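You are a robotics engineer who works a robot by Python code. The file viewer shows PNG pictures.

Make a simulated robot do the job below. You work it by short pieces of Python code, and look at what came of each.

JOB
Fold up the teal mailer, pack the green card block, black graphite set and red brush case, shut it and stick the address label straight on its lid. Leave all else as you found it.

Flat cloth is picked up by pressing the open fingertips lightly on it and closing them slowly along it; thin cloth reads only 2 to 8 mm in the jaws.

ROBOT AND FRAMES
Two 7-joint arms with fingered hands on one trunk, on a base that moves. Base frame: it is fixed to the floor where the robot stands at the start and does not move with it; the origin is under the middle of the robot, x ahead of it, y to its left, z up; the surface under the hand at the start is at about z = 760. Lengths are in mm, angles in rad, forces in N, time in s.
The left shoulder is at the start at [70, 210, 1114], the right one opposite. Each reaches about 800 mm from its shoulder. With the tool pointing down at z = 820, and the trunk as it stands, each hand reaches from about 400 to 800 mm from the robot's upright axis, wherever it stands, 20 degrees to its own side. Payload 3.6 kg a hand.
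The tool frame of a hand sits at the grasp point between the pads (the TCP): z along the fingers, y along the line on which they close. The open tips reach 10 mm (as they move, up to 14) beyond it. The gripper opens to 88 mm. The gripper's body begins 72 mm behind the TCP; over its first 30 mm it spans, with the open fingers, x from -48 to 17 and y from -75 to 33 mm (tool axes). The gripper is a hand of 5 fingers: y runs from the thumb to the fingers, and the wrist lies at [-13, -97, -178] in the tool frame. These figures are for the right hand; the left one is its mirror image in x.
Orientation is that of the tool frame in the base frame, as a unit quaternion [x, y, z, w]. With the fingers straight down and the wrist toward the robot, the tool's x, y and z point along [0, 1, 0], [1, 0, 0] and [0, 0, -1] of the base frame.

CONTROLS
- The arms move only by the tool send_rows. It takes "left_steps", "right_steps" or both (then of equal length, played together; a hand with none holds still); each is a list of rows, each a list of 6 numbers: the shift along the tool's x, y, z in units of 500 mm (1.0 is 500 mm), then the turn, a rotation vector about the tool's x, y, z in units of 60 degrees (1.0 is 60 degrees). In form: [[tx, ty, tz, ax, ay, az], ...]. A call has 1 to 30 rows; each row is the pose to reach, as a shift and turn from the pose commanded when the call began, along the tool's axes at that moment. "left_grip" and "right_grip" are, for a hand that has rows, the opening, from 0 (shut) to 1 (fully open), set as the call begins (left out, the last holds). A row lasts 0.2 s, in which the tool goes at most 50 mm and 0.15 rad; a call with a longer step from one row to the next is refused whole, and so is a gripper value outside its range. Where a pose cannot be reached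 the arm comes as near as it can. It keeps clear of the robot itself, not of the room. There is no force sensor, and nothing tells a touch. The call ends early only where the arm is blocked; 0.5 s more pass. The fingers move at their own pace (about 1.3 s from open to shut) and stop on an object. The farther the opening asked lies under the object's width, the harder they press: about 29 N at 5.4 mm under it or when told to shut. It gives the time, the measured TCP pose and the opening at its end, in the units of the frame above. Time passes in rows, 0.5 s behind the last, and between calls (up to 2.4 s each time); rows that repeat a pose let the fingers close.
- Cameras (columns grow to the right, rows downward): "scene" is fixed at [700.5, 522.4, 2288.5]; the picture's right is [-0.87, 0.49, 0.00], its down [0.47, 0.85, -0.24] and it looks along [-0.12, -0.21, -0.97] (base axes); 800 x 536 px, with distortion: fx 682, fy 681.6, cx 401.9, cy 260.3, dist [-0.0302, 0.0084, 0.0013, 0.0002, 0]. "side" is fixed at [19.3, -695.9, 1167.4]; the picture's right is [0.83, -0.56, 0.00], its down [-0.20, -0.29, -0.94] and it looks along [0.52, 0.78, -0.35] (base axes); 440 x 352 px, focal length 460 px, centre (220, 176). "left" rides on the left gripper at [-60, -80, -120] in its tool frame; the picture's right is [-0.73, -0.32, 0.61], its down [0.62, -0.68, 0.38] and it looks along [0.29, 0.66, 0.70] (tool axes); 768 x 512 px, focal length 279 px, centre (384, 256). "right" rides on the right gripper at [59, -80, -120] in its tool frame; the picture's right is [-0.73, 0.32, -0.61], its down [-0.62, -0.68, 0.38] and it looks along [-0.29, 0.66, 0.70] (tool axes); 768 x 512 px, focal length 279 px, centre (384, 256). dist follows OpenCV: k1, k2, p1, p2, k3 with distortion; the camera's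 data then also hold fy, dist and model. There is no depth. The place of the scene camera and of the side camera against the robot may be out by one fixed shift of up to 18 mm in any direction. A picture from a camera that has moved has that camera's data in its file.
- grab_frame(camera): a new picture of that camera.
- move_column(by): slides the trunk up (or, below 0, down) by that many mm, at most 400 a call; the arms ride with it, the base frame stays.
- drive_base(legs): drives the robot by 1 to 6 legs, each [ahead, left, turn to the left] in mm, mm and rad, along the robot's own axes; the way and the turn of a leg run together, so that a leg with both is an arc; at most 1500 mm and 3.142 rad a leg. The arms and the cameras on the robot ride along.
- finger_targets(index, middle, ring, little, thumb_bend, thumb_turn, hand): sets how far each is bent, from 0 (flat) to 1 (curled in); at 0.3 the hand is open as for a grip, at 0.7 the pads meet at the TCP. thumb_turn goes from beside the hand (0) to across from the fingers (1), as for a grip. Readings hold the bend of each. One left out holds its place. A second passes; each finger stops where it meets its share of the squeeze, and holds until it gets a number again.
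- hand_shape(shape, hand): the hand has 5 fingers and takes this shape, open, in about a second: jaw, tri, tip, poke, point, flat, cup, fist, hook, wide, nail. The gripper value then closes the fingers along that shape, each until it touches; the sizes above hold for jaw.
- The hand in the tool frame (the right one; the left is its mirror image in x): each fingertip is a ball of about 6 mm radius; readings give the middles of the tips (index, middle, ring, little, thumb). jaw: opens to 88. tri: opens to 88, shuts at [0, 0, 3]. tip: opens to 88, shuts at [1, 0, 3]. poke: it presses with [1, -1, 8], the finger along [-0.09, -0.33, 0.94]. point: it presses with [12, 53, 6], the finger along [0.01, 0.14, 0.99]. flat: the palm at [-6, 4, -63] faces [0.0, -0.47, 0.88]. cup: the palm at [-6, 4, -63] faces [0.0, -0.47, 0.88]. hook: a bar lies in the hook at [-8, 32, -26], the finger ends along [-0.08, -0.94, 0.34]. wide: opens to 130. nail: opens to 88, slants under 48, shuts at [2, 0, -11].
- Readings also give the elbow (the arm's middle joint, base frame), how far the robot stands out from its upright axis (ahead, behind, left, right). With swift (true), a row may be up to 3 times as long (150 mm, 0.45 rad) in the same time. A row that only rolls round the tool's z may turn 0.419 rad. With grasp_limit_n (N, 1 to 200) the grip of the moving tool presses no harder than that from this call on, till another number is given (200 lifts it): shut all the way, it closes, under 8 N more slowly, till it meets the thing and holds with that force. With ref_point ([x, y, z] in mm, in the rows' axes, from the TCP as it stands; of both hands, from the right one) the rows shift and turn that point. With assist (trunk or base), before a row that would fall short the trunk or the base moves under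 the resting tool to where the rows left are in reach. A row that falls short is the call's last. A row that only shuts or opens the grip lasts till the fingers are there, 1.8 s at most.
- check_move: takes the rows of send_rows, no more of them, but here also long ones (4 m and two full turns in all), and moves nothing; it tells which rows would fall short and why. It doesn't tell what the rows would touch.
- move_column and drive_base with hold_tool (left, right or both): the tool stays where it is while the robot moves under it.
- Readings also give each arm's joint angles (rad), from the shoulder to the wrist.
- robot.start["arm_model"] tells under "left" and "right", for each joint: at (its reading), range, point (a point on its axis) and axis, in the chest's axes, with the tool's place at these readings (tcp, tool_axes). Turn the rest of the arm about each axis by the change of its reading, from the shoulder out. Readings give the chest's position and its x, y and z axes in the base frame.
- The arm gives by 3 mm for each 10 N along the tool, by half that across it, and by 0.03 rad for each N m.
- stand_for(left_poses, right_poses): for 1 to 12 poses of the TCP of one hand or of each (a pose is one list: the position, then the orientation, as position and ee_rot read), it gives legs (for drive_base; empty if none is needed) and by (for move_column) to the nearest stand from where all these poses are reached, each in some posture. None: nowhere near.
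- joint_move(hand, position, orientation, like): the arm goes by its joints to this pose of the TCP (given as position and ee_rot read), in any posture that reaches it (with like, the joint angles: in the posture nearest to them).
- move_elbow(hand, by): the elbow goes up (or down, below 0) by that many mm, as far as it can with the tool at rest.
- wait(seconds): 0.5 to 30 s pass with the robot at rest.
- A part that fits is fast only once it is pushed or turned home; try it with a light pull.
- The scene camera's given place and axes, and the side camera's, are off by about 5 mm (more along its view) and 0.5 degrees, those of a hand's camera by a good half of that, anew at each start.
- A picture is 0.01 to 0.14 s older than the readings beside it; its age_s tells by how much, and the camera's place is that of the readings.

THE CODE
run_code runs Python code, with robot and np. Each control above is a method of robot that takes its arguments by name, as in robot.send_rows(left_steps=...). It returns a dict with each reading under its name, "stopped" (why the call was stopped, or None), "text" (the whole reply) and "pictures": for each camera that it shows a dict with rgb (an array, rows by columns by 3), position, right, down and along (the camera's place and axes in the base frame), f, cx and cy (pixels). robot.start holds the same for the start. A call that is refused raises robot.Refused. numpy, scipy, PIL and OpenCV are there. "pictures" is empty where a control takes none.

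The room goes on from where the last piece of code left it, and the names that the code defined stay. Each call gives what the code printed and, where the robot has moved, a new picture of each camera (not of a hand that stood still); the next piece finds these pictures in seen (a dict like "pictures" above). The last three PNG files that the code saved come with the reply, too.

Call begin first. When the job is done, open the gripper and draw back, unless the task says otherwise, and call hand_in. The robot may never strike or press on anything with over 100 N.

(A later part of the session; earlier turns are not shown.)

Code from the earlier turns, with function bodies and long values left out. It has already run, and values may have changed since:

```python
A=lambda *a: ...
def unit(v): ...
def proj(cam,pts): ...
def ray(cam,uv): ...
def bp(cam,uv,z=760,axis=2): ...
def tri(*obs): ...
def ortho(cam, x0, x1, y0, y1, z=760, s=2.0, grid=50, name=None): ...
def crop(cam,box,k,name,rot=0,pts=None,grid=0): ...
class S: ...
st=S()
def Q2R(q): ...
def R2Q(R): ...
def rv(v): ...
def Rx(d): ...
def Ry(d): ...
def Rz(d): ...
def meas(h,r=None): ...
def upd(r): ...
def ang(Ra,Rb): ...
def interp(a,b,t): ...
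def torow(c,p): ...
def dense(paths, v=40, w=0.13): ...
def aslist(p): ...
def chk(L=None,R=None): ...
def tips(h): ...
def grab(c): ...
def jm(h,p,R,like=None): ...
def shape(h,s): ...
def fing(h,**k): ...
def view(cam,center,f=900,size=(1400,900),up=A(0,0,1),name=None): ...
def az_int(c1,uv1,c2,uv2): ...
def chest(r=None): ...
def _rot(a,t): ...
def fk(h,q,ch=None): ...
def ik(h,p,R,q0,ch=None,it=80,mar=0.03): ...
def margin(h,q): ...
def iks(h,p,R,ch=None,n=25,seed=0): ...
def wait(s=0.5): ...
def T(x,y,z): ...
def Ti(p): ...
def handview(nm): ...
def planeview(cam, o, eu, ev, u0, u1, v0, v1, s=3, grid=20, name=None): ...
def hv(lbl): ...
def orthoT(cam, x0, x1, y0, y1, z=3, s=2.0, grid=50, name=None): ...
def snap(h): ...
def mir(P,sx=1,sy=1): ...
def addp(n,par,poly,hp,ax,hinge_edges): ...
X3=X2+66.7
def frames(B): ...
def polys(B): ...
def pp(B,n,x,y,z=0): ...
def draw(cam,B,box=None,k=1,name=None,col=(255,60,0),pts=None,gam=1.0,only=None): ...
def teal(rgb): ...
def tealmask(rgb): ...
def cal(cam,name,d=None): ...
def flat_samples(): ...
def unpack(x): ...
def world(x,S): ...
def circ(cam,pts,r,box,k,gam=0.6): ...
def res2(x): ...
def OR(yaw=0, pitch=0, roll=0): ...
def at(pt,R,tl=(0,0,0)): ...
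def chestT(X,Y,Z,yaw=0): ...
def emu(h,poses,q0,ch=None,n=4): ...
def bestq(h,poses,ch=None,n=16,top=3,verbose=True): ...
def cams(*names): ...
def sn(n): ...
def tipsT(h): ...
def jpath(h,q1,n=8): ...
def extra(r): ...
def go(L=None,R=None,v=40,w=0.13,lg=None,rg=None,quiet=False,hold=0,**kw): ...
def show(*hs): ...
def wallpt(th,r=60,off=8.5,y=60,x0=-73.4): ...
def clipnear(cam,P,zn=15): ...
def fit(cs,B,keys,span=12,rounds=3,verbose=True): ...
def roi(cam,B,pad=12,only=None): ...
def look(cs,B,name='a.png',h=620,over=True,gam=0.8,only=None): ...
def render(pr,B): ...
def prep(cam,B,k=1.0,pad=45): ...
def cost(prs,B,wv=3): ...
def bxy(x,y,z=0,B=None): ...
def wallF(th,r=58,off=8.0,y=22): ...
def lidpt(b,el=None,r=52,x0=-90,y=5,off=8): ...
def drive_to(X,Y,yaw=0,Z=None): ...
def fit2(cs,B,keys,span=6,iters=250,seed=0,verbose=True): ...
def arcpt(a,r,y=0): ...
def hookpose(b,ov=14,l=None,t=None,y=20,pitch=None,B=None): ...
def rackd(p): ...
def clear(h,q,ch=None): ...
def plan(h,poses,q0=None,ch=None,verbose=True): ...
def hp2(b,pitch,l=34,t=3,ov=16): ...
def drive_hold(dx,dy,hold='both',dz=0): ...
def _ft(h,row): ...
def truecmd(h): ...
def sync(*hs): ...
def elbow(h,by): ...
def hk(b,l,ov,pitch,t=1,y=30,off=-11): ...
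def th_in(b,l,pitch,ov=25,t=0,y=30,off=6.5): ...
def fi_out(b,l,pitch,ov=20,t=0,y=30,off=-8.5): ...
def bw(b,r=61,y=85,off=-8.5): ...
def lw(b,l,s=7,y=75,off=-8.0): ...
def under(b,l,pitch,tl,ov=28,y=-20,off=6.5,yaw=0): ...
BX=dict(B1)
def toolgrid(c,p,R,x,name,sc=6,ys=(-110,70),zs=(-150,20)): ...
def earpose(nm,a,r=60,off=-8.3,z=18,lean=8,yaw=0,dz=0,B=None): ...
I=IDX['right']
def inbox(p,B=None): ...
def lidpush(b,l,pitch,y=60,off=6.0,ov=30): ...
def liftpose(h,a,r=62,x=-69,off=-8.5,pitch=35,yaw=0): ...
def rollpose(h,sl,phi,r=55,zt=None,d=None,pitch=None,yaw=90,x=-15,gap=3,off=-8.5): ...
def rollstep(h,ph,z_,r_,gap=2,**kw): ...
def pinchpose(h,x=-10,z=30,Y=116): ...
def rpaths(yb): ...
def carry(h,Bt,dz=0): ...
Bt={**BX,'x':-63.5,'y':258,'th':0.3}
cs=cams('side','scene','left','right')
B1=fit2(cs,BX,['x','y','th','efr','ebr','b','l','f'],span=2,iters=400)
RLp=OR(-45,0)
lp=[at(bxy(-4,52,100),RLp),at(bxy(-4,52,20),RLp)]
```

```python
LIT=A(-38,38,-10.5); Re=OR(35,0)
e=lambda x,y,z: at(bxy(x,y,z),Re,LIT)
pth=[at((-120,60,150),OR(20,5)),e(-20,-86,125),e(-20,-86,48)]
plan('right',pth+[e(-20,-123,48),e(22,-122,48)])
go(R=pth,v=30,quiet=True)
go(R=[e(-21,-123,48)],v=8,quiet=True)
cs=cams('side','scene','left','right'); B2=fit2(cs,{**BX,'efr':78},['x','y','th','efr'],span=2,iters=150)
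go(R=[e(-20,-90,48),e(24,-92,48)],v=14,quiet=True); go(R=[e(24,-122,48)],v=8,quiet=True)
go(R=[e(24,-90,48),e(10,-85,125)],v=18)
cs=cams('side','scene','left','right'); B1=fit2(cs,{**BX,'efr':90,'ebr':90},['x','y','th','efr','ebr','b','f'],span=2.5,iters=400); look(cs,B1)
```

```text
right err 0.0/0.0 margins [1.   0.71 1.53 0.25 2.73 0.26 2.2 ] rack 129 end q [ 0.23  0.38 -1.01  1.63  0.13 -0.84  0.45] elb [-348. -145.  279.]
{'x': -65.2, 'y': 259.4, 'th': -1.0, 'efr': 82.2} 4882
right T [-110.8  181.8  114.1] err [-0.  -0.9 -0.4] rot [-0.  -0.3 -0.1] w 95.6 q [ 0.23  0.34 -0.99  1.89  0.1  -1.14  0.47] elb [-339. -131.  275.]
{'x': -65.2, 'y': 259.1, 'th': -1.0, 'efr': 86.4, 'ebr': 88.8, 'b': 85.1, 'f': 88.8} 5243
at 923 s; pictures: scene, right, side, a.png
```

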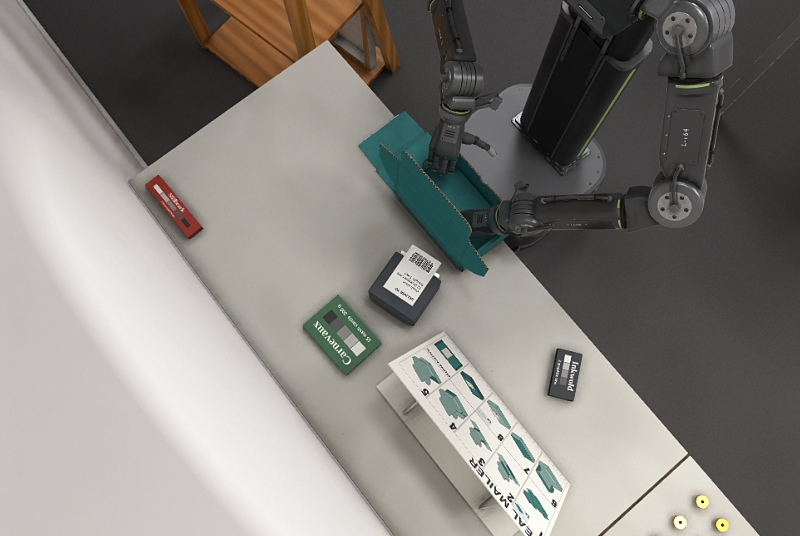

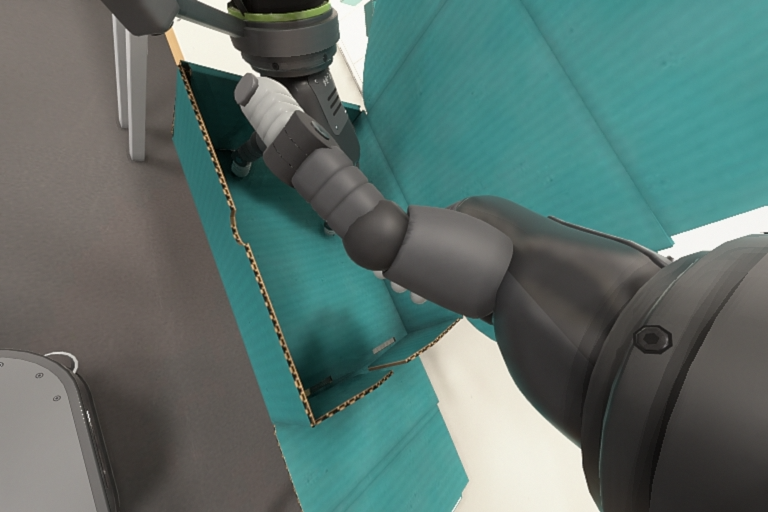

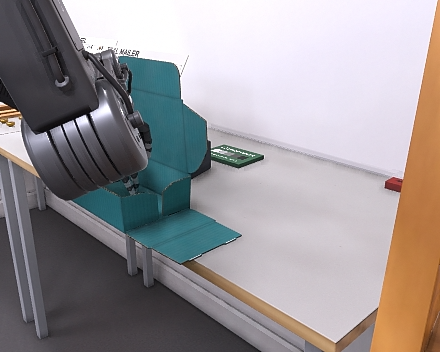

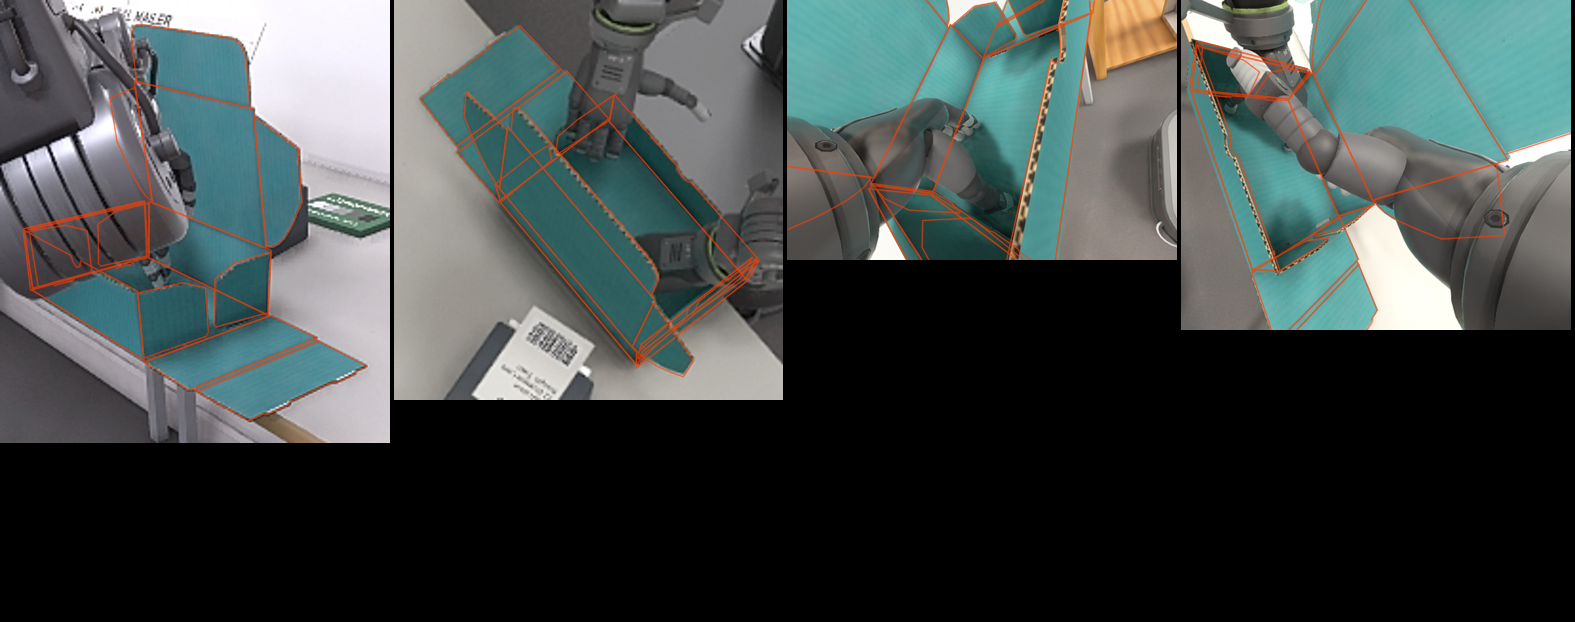

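```python
BX.update({k_:B1[k_] for k_ in ('x','y','th','efr','ebr','b','f')})
def lidpushR(b,l,pitch,y=-50,off=6.0,ov=30,yaw=0): return at(Ti(pp({**BX,'b':b,'l':l,'t':-2},'t',X3-ov,y,off)),OR(BX['th']+yaw,pitch),I)
pth=[at(bxy(-10,-60,200),OR(10,25),I), lidpushR(85,10,38,off=30), lidpushR(85,10,38), lidpushR(84,3,42), lidpushR(83,-5,46), lidpushR(82,-13,50)]
plan('right',pth)
go(R=pth[:2],v=35,quiet=True); go(R=pth[2:],v=18,quiet=True)
cs=cams('side','scene','left','right'); B2=fit2(cs,{**BX,'b':82,'l':-13},['x','y','th','b','l','t'],span=2,iters=200)
go(R=pth[::-1][1:5],v=25)
cs=cams('side','scene','left','right'); B1=fit2(cs,{**BX,'b':85,'l':1},['x','y','th','b','l','t'],span=2.5,iters=300); look(cs,B1); show('left')
```

```text
right err 0.0/0.0 margins [1.13 0.39 1.59 0.47 1.65 0.27 1.61] rack 206 end q [ 0.27 -0.01 -0.88  1.5  -1.21 -0.91  1.39] elb [-328.  -28.  270.]
{'x': -66.2, 'y': 258.9, 'th': -0.7, 'b': 83.0, 'l': -14.9, 't': -3.6} 6124
right T [-49.5 206.5 246.7] err [ 2.5  2.3 -1.1] rot [ 0.2 -0.1  0.2] w 95.6 q [ 0.04  0.03 -0.96  1.93 -1.03 -1.14  1.04] elb [-396.  -38.  254.]
{'x': -65.0, 'y': 258.1, 'th': -0.9, 'b': 84.9, 'l': -2.8, 't': -1.0} 4368
left T [-69.  311.4  11.5] err [1.  0.8 7.5] rot [-0.8 -1.2 -0.1] w 78.1 q [ 0.43  0.76 -1.23  1.52  0.68 -0.4   0.11] elb [-313.  559.  345.]
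at 935 s; pictures: scene, right, side, a.png
```

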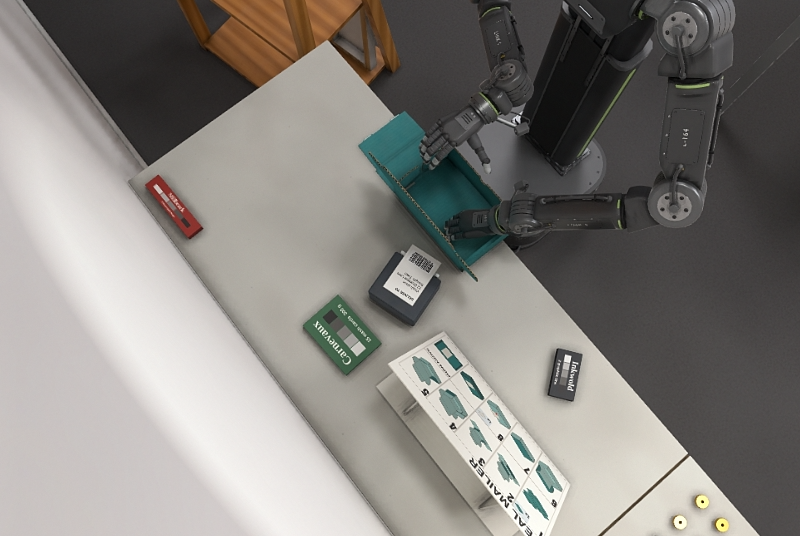

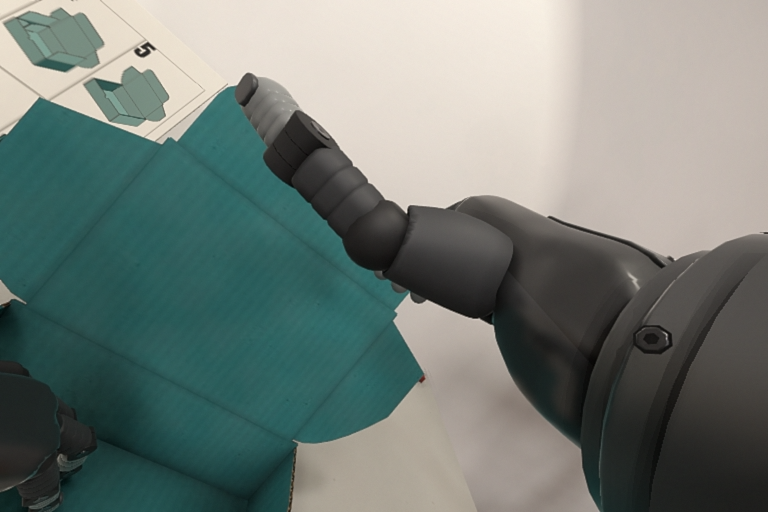

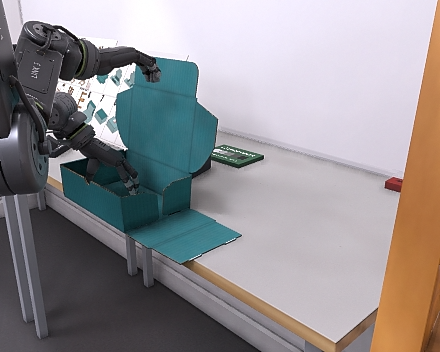

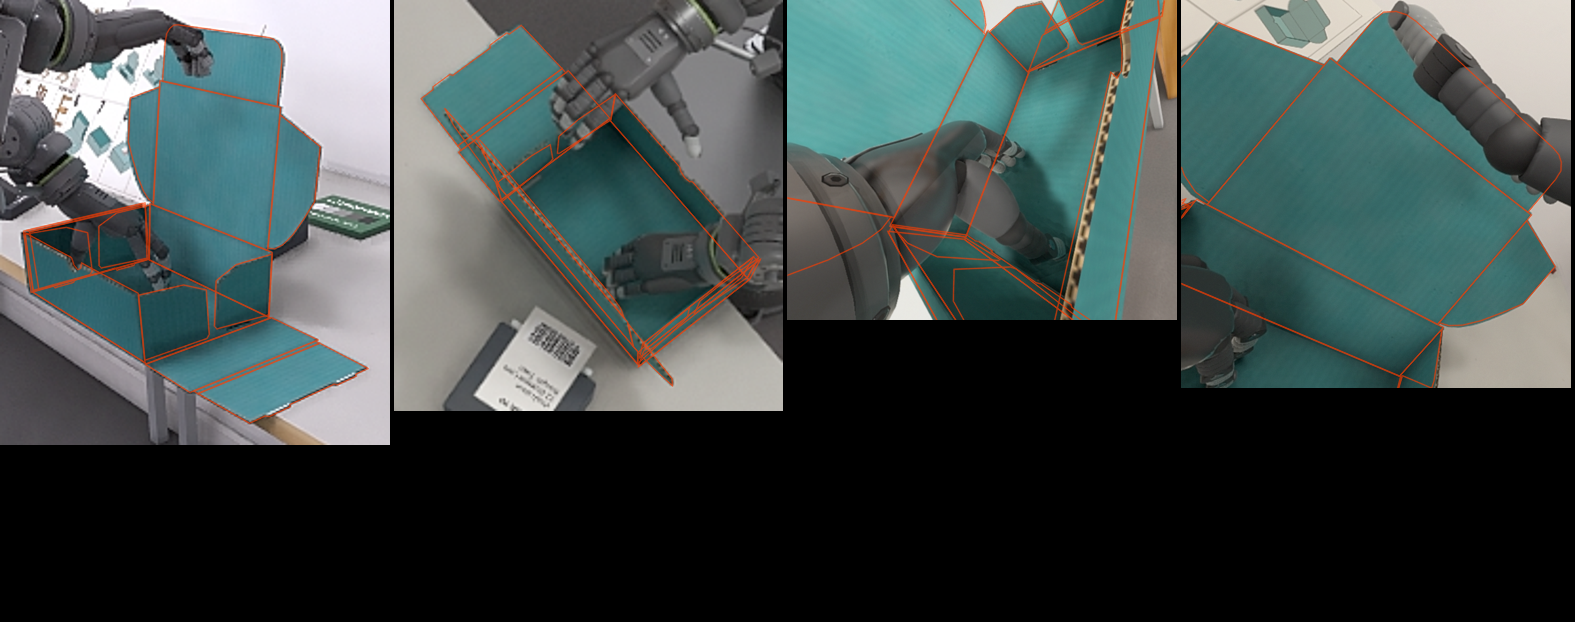

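```python
BX.update({'x':-65.3,'y':258.5,'th':-0.9,'b':84.9,'l':-2.8})
pth=[at((-120,110,190),OR(0,32)),at((-215,70,60),OR(0,30))]
plan('right',pth); go(R=pth,v=40,quiet=True)
fing('right',index=0,middle=.4,ring=.4,little=.4,thumb_bend=0); wait(1.5); print(st.last['right_fingertips'])
ap=[liftpose('right',0,x=-115,off=40,pitch=30),liftpose('right',0,x=-108,off=-14,pitch=28),liftpose('right',0,x=-63,off=-14,pitch=28)]
sw=[liftpose('right',a,x=-63,pitch=28) for a in range(0,51,10)]
plan('right',ap+sw)
go(R=ap,v=25,quiet=True); go(R=sw,v=12)
cs=cams('side','scene','left','right'); B1=fit2(cs,{**BX,'sr':52},['x','y','th','sr','pr'],span=3,iters=200); look(cs,B1); show('left')
```

```text
right err 0.0/0.0 margins [0.76 0.54 1.62 0.37 1.49 0.28 1.28] rack 233 end q [-0.39  0.47 -0.94  1.82 -1.38 -0.96  1.72] elb [-521. -171.  291.]
[[10.2, 80.8, -20.5], [-9.8, 39.0, 2.9], [-23.5, 38.9, -0.5], [-35.6, 39.7, -11.5], [88.9, -40.1, -75.9]]
right err 0.0/0.0 margins [0.81 0.67 1.52 1.04 1.25 0.42 0.79] rack 251 end q [-0.26  0.33 -0.95  1.47 -1.43 -0.9   1.9 ] elb [-490. -129.  269.]
right T [-195.4   83.4  -11.9] err [-2.6 -0.4 -0.9] rot [ 0.2  0.1 -0.2] w 136.2 q [-0.27  0.33 -0.96  1.47 -1.44 -0.91  1.91] elb [-487. -127.  273.]
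{'x': -65.1, 'y': 258.3, 'th': -0.8, 'sr': 52.8, 'pr': -1.8} 4290
left T [-70.6 309.8  10.9] err [-0.6 -0.7  6.9] rot [-0.7 -1.3  0.2] w 77.9 q [ 0.43  0.75 -1.22  1.51  0.67 -0.4   0.12] elb [-311.  556.  347.]
at 947 s; pictures: scene, right, side, a.png
```

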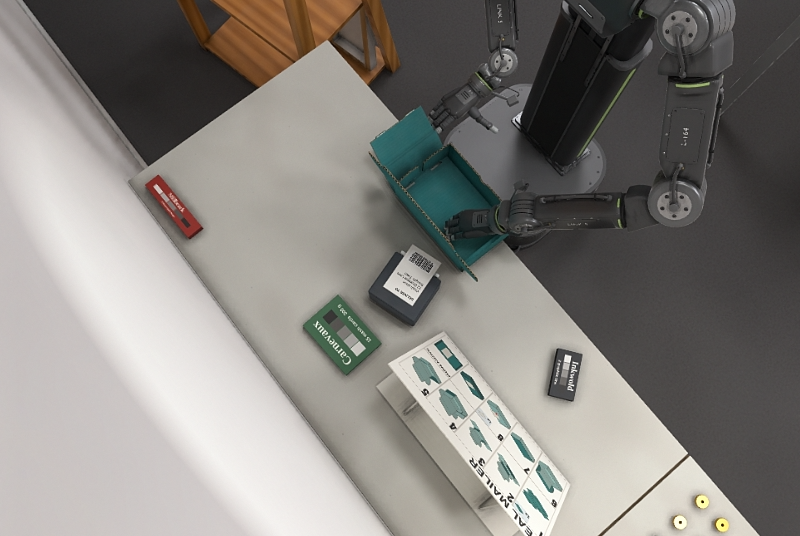

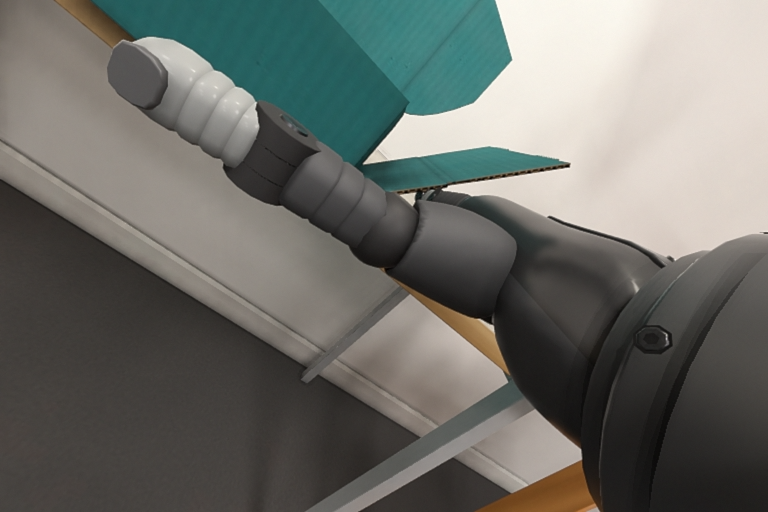

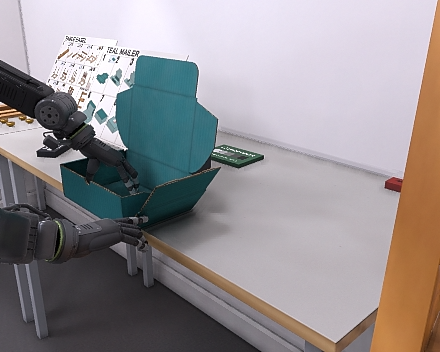

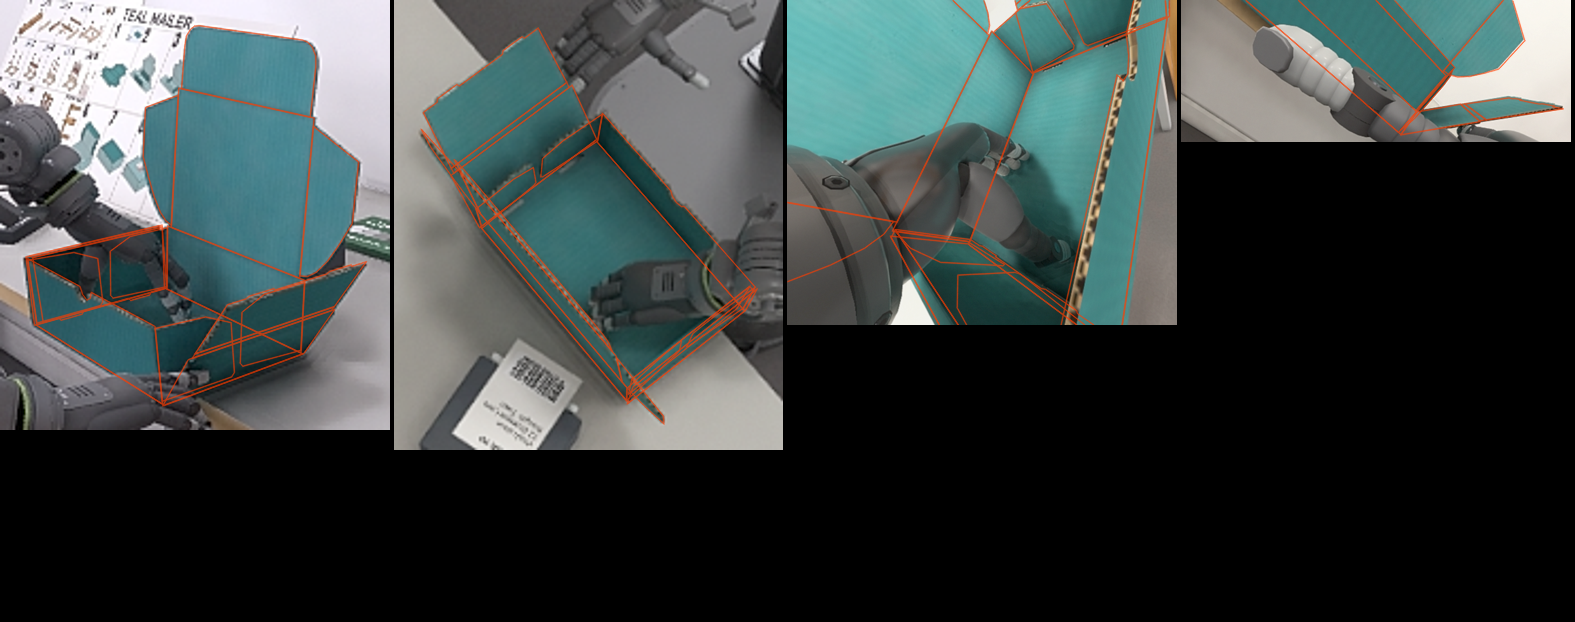

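```python
go(R=[liftpose('right',a,x=-63,pitch=28) for a in (60,70,80,85,89)],v=12,quiet=True)
go(R=[liftpose('right',a,x=-63,pitch=28) for a in (80,65,50,40)]+[liftpose('right',35,x=-110,pitch=28)],v=18)
cs=cams('side','scene','left','right'); B1=fit2(cs,{**BX,'sr':60},['x','y','th','sr','pr','efr','ebr'],span=2,iters=300); look(cs,B1)
yb=BX['y']
go(R=[at((-235,yb-240,60),OR(0,25))],v=35,quiet=True); shape('right','jaw')
p0,g0,_=rollpose('right',52,0,d=84,pitch=35)
for nm_,pth in {'a':[at((-130,yb-285,150),OR(30,25)),at((-90,yb-280,130),OR(72,35)),p0],
            'b':[at((-130,yb-280,100),OR(15,15)),at((-80,yb-270,90),OR(55,20)),at((-80,yb-265,85),OR(80,28)),p0]}.items():
    o=plan('right',pth); print(nm_,[int(clear('right',oo[4])) for oo in o[0]],[int(oo[3][1]) for oo in o[0]],[round(float(oo[4][5]),2) for oo in o[0]]); print(chk(R=pth))
```

```text
right T [-240.7   76.7  -23.3] err [-0.7  1.4  1.1] rot [-0.  -0.1  0.1] w 138.8 q [-0.34  0.35 -1.    1.44 -1.54 -0.96  2.02] elb [-511. -134.  277.]
{'x': -65.4, 'y': 258.3, 'th': -0.8, 'sr': 55.8, 'pr': -0.8, 'efr': 83.1, 'ebr': 87.4} 3748
right err 0.0/0.0 margins [0.76 1.02 1.71 0.38 1.78 0.23 1.38] rack 64 end q [ 0.37  0.62 -0.77  1.09 -0.94  1.19  1.18] elb [-316. -215.  324.]
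a [159, 108, 64, 64, 72, 77, 77, 71, 89] [-259, -295, -320, -319, -310, -298, -286, -273, -214] [-0.78, -0.61, -0.4, -0.16, 0.11, 0.37, 0.61, 0.83, 1.19]
every row is in reach
right fingertips at the last pose, as now bent (base frame): [[389.0, -49.0, 870.0], [403.0, -46.0, 869.0], [416.0, -46.0, 871.0], [432.0, -54.0, 883.0], [402.0, -131.0, 813.0]]
right err 0.0/0.0 margins [0.77 1.13 0.88 0.45 1.86 0.43 1.45] rack 29 end q [ 0.8   0.74 -1.67  1.09 -0.16  0.99  0.81] elb [-256. -240.  387.]
b [174, 133, 92, 73, 55, 39, 29, 28, 32, 38, 61] [-241, -263, -283, -293, -299, -302, -299, -293, -284, -271, -239] [-0.84, -0.77, -0.71, -0.51, -0.31, -0.11, 0.1, 0.3, 0.5, 0.7, 0.99]
every row is in reach
right fingertips at the last pose, as now bent (base frame): [[389.0, -49.0, 870.0], [403.0, -46.0, 869.0], [416.0, -46.0, 871.0], [431.0, -55.0, 883.0], [404.0, -131.0, 813.0]]
at 958 s; pictures: scene, right, side, a.png
```

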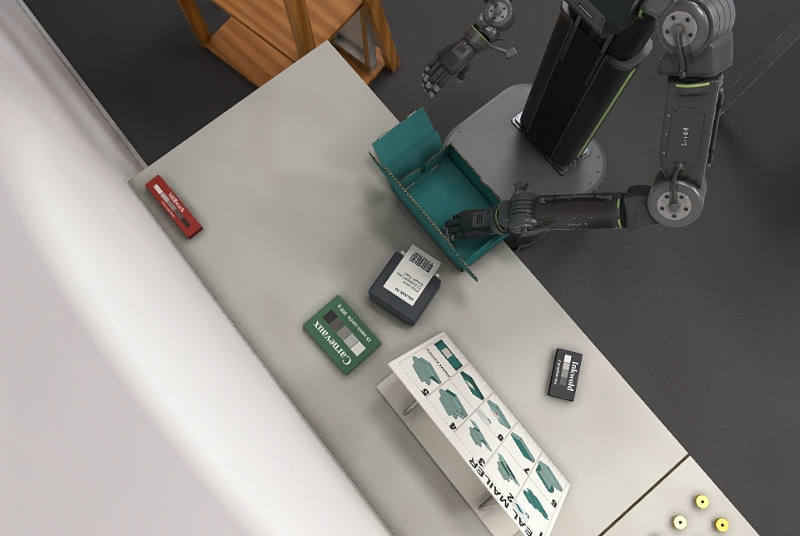

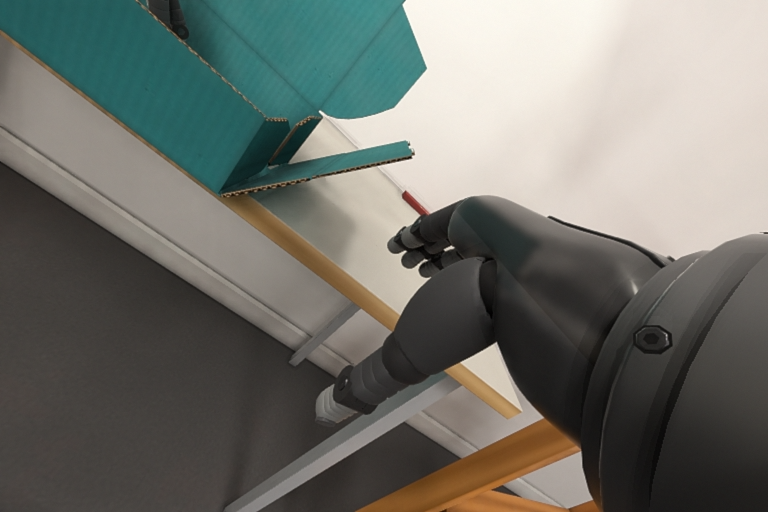

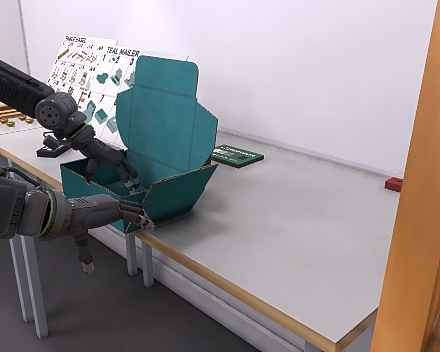

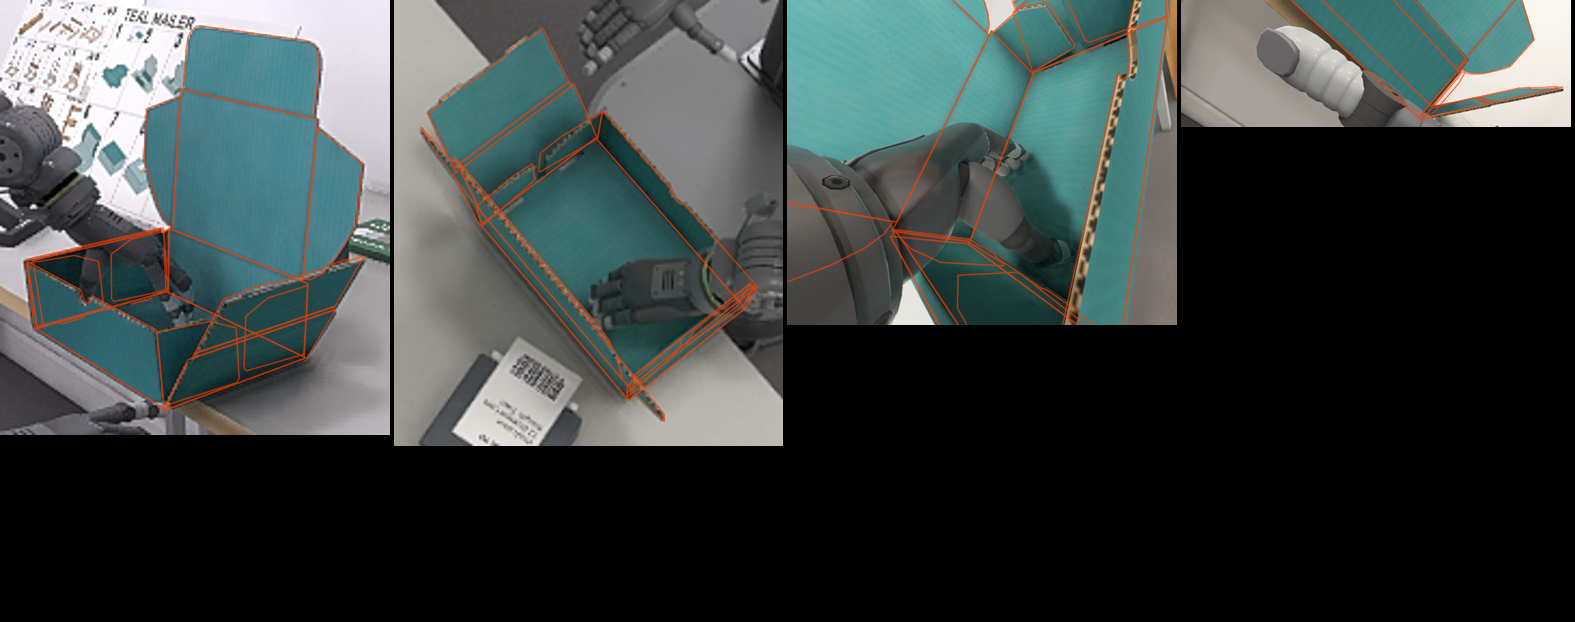

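```python
BX.update({'sr':56,'efr':86,'ebr':88})
p0,g0,_=rollpose('right',48,0,d=84,pitch=40)
pth=[at((-150,yb-265,140),OR(22,30)),at((-125,yb-275,145),OR(48,36)),at((-95,yb-275,130),OR(72,40)),p0]
o=plan('right',pth); print([int(clear('right',oo[4])) for oo in o[0]])
for ps in pth:
    go(R=[ps],v=30,rg=float(g0)); c_=clear('right',st.last['right_joint angles']); print('rack',round(c_))
    if c_<40: break
cs=cams('side','scene','left','right'); look(cs,BX)
```

```text
right err 45.1/14.1 margins [0.74 1.04 0.   0.38 0.62 0.45 0.  ] rack 12 end q [ 1.16  0.64 -2.56  1.38 -2.16 -0.97  3.  ] elb [-205. -226.  438.]
[173, 137, 103, 95, 88, 38, 11, 21, 56]
right T [-149.    -6.3  141. ] err [1.  0.2 1. ] rot [ 0.   0.3 -0.2] w 73.0 q [-0.25  0.99 -0.83  2.14 -0.98 -0.58  1.63] elb [-452. -297.  374.]
rack 102
right T [-123.8  -17.6  144.5] err [ 1.2 -1.1 -0.5] rot [0.1 0.1 0. ] w 73.0 q [ 0.18  1.17 -1.15  1.9  -2.23 -0.34  2.98] elb [-389. -327.  423.]
rack 37
at 963 s; pictures: scene, right, side, a.png
```

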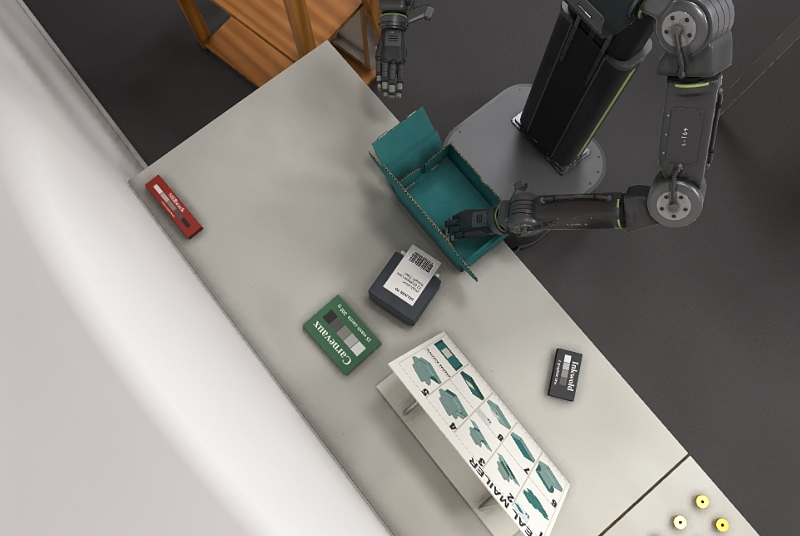

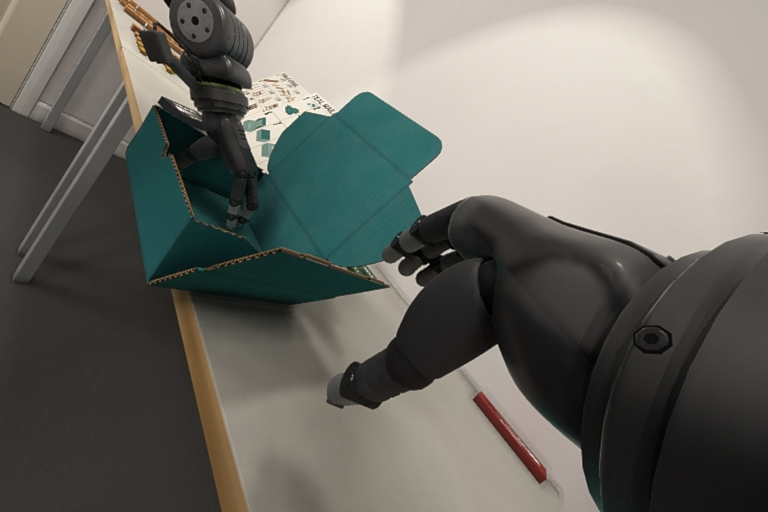

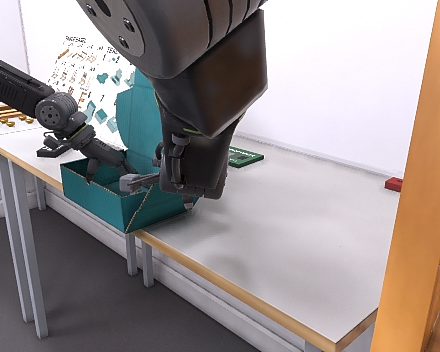

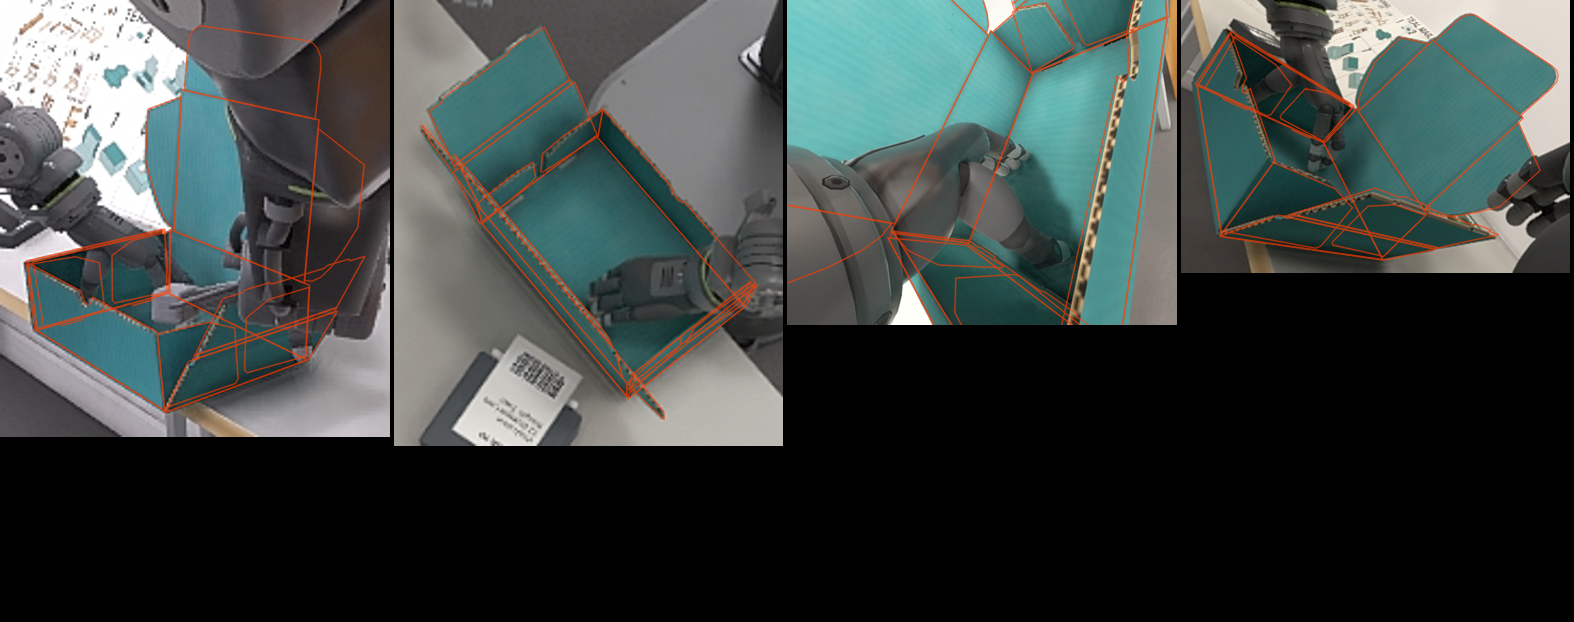

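```python
def rep(h,pth,**k):
    o=plan(h,pth,**k); 
    if h=='right': print('  rack',[int(clear('right',oo[4])) for oo in o[0]])
    print('  q5',[round(float(oo[4][4]),1) for oo in o[0]],'q6',[round(float(oo[4][5]),1) for oo in o[0]]); return o
print('back'); rep('right',[pth[0]])
print('back2'); rep('right',[at((-135,yb-255,145),OR(35,30)),at((-135,yb-255,150),OR(25,22))])
print('fwd'); rep('right',[at((-135,yb-255,145),OR(35,30)),at((-135,yb-255,150),OR(25,22)),at((-130,yb-270,150),OR(35,24)),at((-90,yb-275,130),OR(72,35)),p0]);
```

```text
back
right err 0.0/0.0 margins [0.83 1.36 1.8  0.38 1.09 0.87 0.58] rack 82 end q [-0.3   0.96 -0.77  2.14 -0.97 -0.54  1.58] elb [-466. -294.  370.]
  rack [82, 110, 111]
  q5 [-1.8, -1.1, -1.0] q6 [-0.2, -0.3, -0.5]
back2
right err 0.0/0.0 margins [1.05 1.46 1.49 0.31 1.9  0.75 1.36] rack 55 end q [ 0.08  1.07 -1.08  2.2  -0.54 -0.66  1.38] elb [-402. -310.  391.]
  rack [73, 54]
  q5 [-1.0, -0.5] q6 [-0.3, -0.7]
fwd
right err 0.0/0.0 margins [1.05 0.96 1.49 0.31 1.9  0.11 1.36] rack 45 end q [ 0.39  0.56 -0.76  0.92 -0.86  1.3   1.05] elb [-307. -199.  317.]
  rack [73, 54, 44, 49, 65, 71, 75, 76, 84]
  q5 [-1.0, -0.5, -0.6, -0.8, -0.8, -0.8, -0.8, -0.8, -0.9] q6 [-0.3, -0.7, -0.4, -0.1, 0.2, 0.5, 0.8, 1.0, 1.3]
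at 963 s; pictures: none, as the robot has not moved
```

```python
go(R=[pth[0]],v=15,w=0.07); print('rack',clear('right',st.last['right_joint angles']))
for nm_,pa_ in {'a':[at((-140,yb-265,150),OR(22,25)),at((-130,yb-270,150),OR(35,25)),at((-90,yb-275,130),OR(72,35)),p0],
                'c':[at((-150,yb-250,150),OR(22,25)),at((-140,yb-250,165),OR(40,26)),at((-100,yb-262,150),OR(72,35)),p0]}.items():
    print(nm_); rep('right',pa_)
```

```text
right T [-150.1   -6.5  140.9] err [-0.1  0.   0.9] rot [-0.1 -0.1  0. ] w 73.0 q [-0.29  0.98 -0.79  2.14 -0.99 -0.56  1.61] elb [-461. -295.  374.]
rack 108.46197681685419
a
right err 0.0/0.0 margins [1.   0.98 1.67 0.32 2.08 0.14 1.6 ] rack 59 end q [ 0.42  0.58 -0.85  0.91 -0.79  1.28  1.02] elb [-303. -203.  323.]
  rack [84, 59, 58, 62, 63, 66, 74, 83]
  q5 [-0.7, -0.6, -0.7, -0.7, -0.7, -0.7, -0.8, -0.8] q6 [-0.6, -0.3, -0.1, 0.2, 0.5, 0.8, 1.0, 1.3]
c
right err 0.0/0.0 margins [0.99 1.   1.61 0.3  2.17 0.17 1.64] rack 47 end q [ 0.46  0.6  -0.95  0.91 -0.69  1.25  0.99] elb [-297. -208.  330.]
  rack [92, 71, 53, 48, 47, 49, 72, 82]
  q5 [-0.7, -0.6, -0.5, -0.6, -0.6, -0.6, -0.7, -0.7] q6 [-0.7, -0.5, -0.3, 0.0, 0.3, 0.7, 0.9, 1.2]
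at 968 s; pictures: scene, right, side
```

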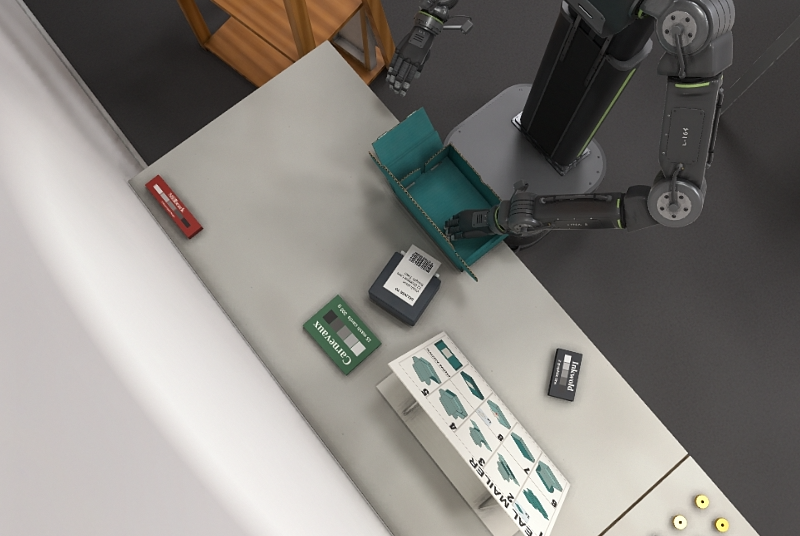

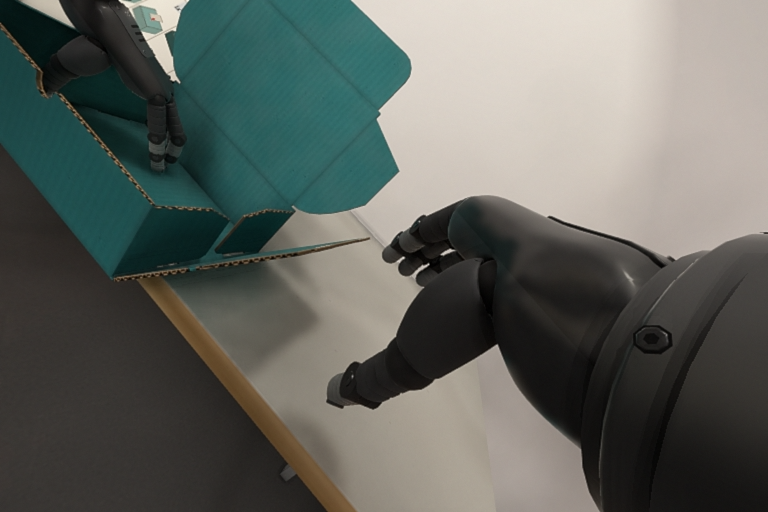

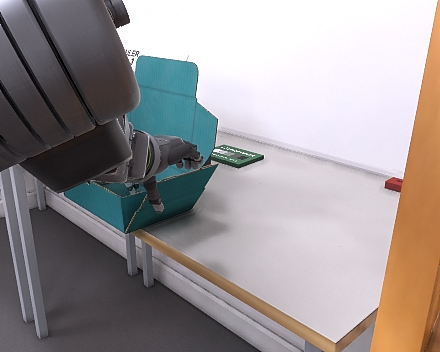

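```python
pa_=[at((-140,yb-265,150),OR(22,24)),at((-130,yb-270,150),OR(35,24)),at((-116,yb-272,143),OR(47,27)),at((-103,yb-273,137),OR(60,31)),at((-90,yb-275,130),OR(72,35)),at((-82,yb-270,105),OR(81,38)),p0]
for ps in pa_:
    go(R=[ps],v=20,w=0.08); q=st.last['right_joint angles']; c_=clear('right',q); print('rack',round(c_))
    if c_<42 or q[4]<-1.3: break
```

```text
right T [-139.9   -5.7  149.2] err [ 0.1  0.8 -0.8] rot [ 0.1 -0.2 -0.1] w 73.0 q [-0.14  1.03 -0.87  2.2  -0.65 -0.63  1.39] elb [-432. -304.  384.]
rack 82
right T [-129.   -12.9  149.6] err [ 1.  -1.4 -0.4] rot [ 0.  -0.3 -0.1] w 73.0 q [-0.03  1.12 -0.9   2.13 -0.57 -0.35  1.35] elb [-415. -319.  407.]
rack 57
right T [-116.8  -14.7  142.4] err [-0.8 -1.2 -0.6] rot [ 0.1  0.1 -0. ] w 73.0 q [ 0.01  1.1  -0.85  1.97 -0.61  0.    1.33] elb [-408. -317.  404.]
rack 53
right T [-102.2  -15.4  138.1] err [ 0.8 -0.9  1.1] rot [-0.1 -0.2  0. ] w 73.0 q [ 0.09  1.04 -0.82  1.78 -0.62  0.38  1.26] elb [-390. -306.  390.]
rack 53
right T [-90.2 -17.2 130.4] err [-0.2 -0.7  0.4] rot [ 0.1 -0.1  0.1] w 73.0 q [ 0.21  0.94 -0.83  1.54 -0.63  0.74  1.19] elb [-364. -287.  372.]
rack 58
right T [-82.9 -10.5 104.1] err [-0.9  1.  -0.9] rot [ 0.2 -0.   0. ] w 73.0 q [ 0.33  0.79 -0.88  1.25 -0.66  1.02  1.1 ] elb [-337. -256.  347.]
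rack 65
right T [-78.9   9.1  72.4] err [ 0.6  1.6 -0.9] rot [ 0.2 -0.2  0.1] w 73.0 q [ 0.45  0.6  -0.94  0.92 -0.7   1.25  0.98] elb [-297. -210.  330.]
rack 82
at 978 s; pictures: scene, right, side
```

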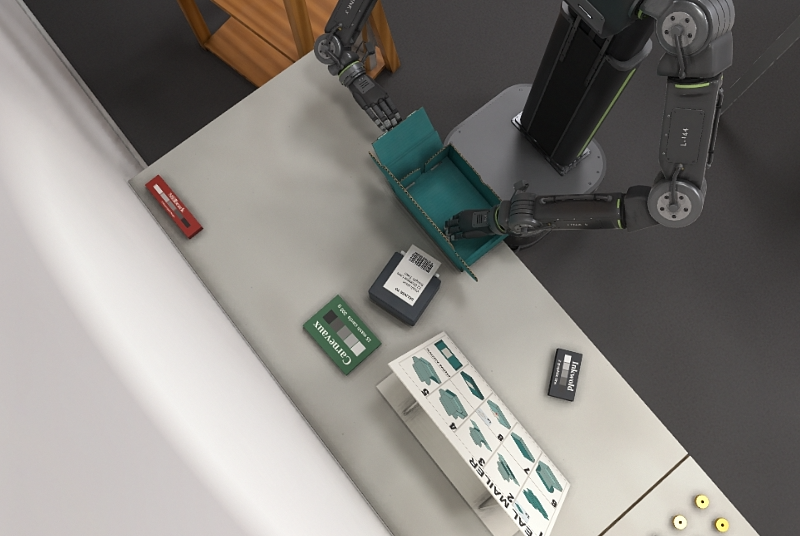

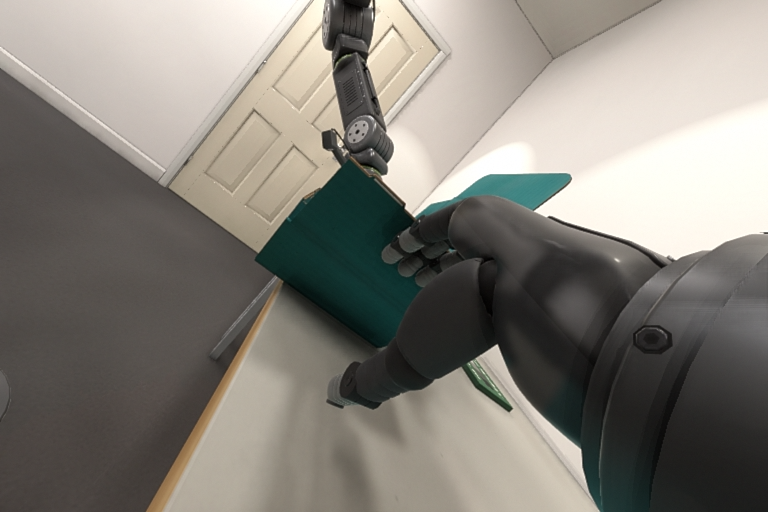

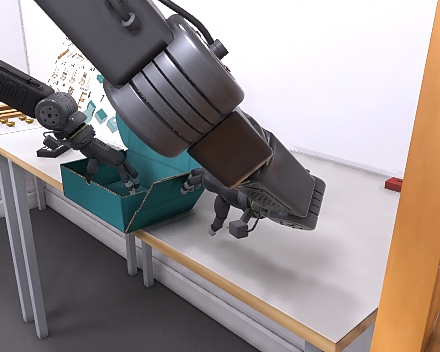

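```python
sq=[rollpose('right',a,ph,d=84,pitch=p_)[0] for a,ph,p_ in [(56,0,40),(68,9,42),(80,17,44),(90,26,45),(90,45,45),(90,60,43),(90,75,38),(90,88,32)]]
o=rep('right',sq+[rollpose('right',90,ph,zt=z_,r=r_)[0] for ph,z_,r_ in ((120,42,55),(150,33,53),(178,28,48))])
if min(clear('right',oo[4]) for oo in o[0])>50:
    go(R=sq[:5],v=14)
    cs=cams('side','scene','left','right'); B1=fit2(cs,{**BX,'sr':89,'pr':22,'ir':22},['x','y','th','sr','pr','ir'],span=2,iters=250); look(cs,B1,'b.png')
    if abs(B1['pr']+B1['ir']+B1['sr']-135)<8:
        go(R=sq[5:],v=12)
        cs=cams('side','scene','left','right'); B1=fit2(cs,{**BX,'sr':89,'pr':44,'ir':44},['x','y','th','sr','pr','ir','f'],span=2,iters=250); look(cs,B1); show('left')
```

```text
right err 0.0/0.0 margins [1.58 0.83 0.87 1.   1.42 0.23 0.9 ] rack 91 end q [ 0.86  0.44 -1.69  1.28 -1.45  0.51  2.1 ] elb [-210. -158.  369.]
  rack [90, 103, 114, 130, 142, 148, 145, 139, 128, 121, 122, 120]
  q5 [-0.7, -0.7, -0.7, -0.7, -0.7, -0.8, -0.8, -0.9, -1.1, -1.2, -1.4, -1.4] q6 [1.2, 1.1, 1.1, 1.0, 1.0, 1.0, 0.9, 0.8, 0.7, 0.6, 0.5, 0.5]
right T [-76.5 142.7 101. ] err [0.8 0.5 0.6] rot [ 0.4 -0.1 -0. ] w 70.7 q [ 0.44  0.46 -0.98  1.1  -0.73  1.01  1.1 ] elb [-291. -165.  308.]
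{'x': -65.3, 'y': 257.8, 'th': -1.2, 'sr': 92.1, 'pr': 23.6, 'ir': 20.3} 7493
right T [-76.2 161.6  73.5] err [0.9 0.9 1.2] rot [ 0.4 -0.4  0.3] w 71.3 q [ 0.52  0.46 -1.15  1.18 -0.9   0.79  1.29] elb [-273. -164.  317.]
{'x': -66.0, 'y': 258.1, 'th': -0.9, 'sr': 90.9, 'pr': 38.5, 'ir': 45.8, 'f': 88.9} 8167
left T [-70.  309.5  10.8] err [-0.1 -1.   6.8] rot [-0.7 -1.2 -0. ] w 78.2 q [ 0.43  0.76 -1.23  1.51  0.67 -0.4   0.11] elb [-313.  557.  345.]
at 987 s; pictures: scene, right, side, b.png, a.png
```

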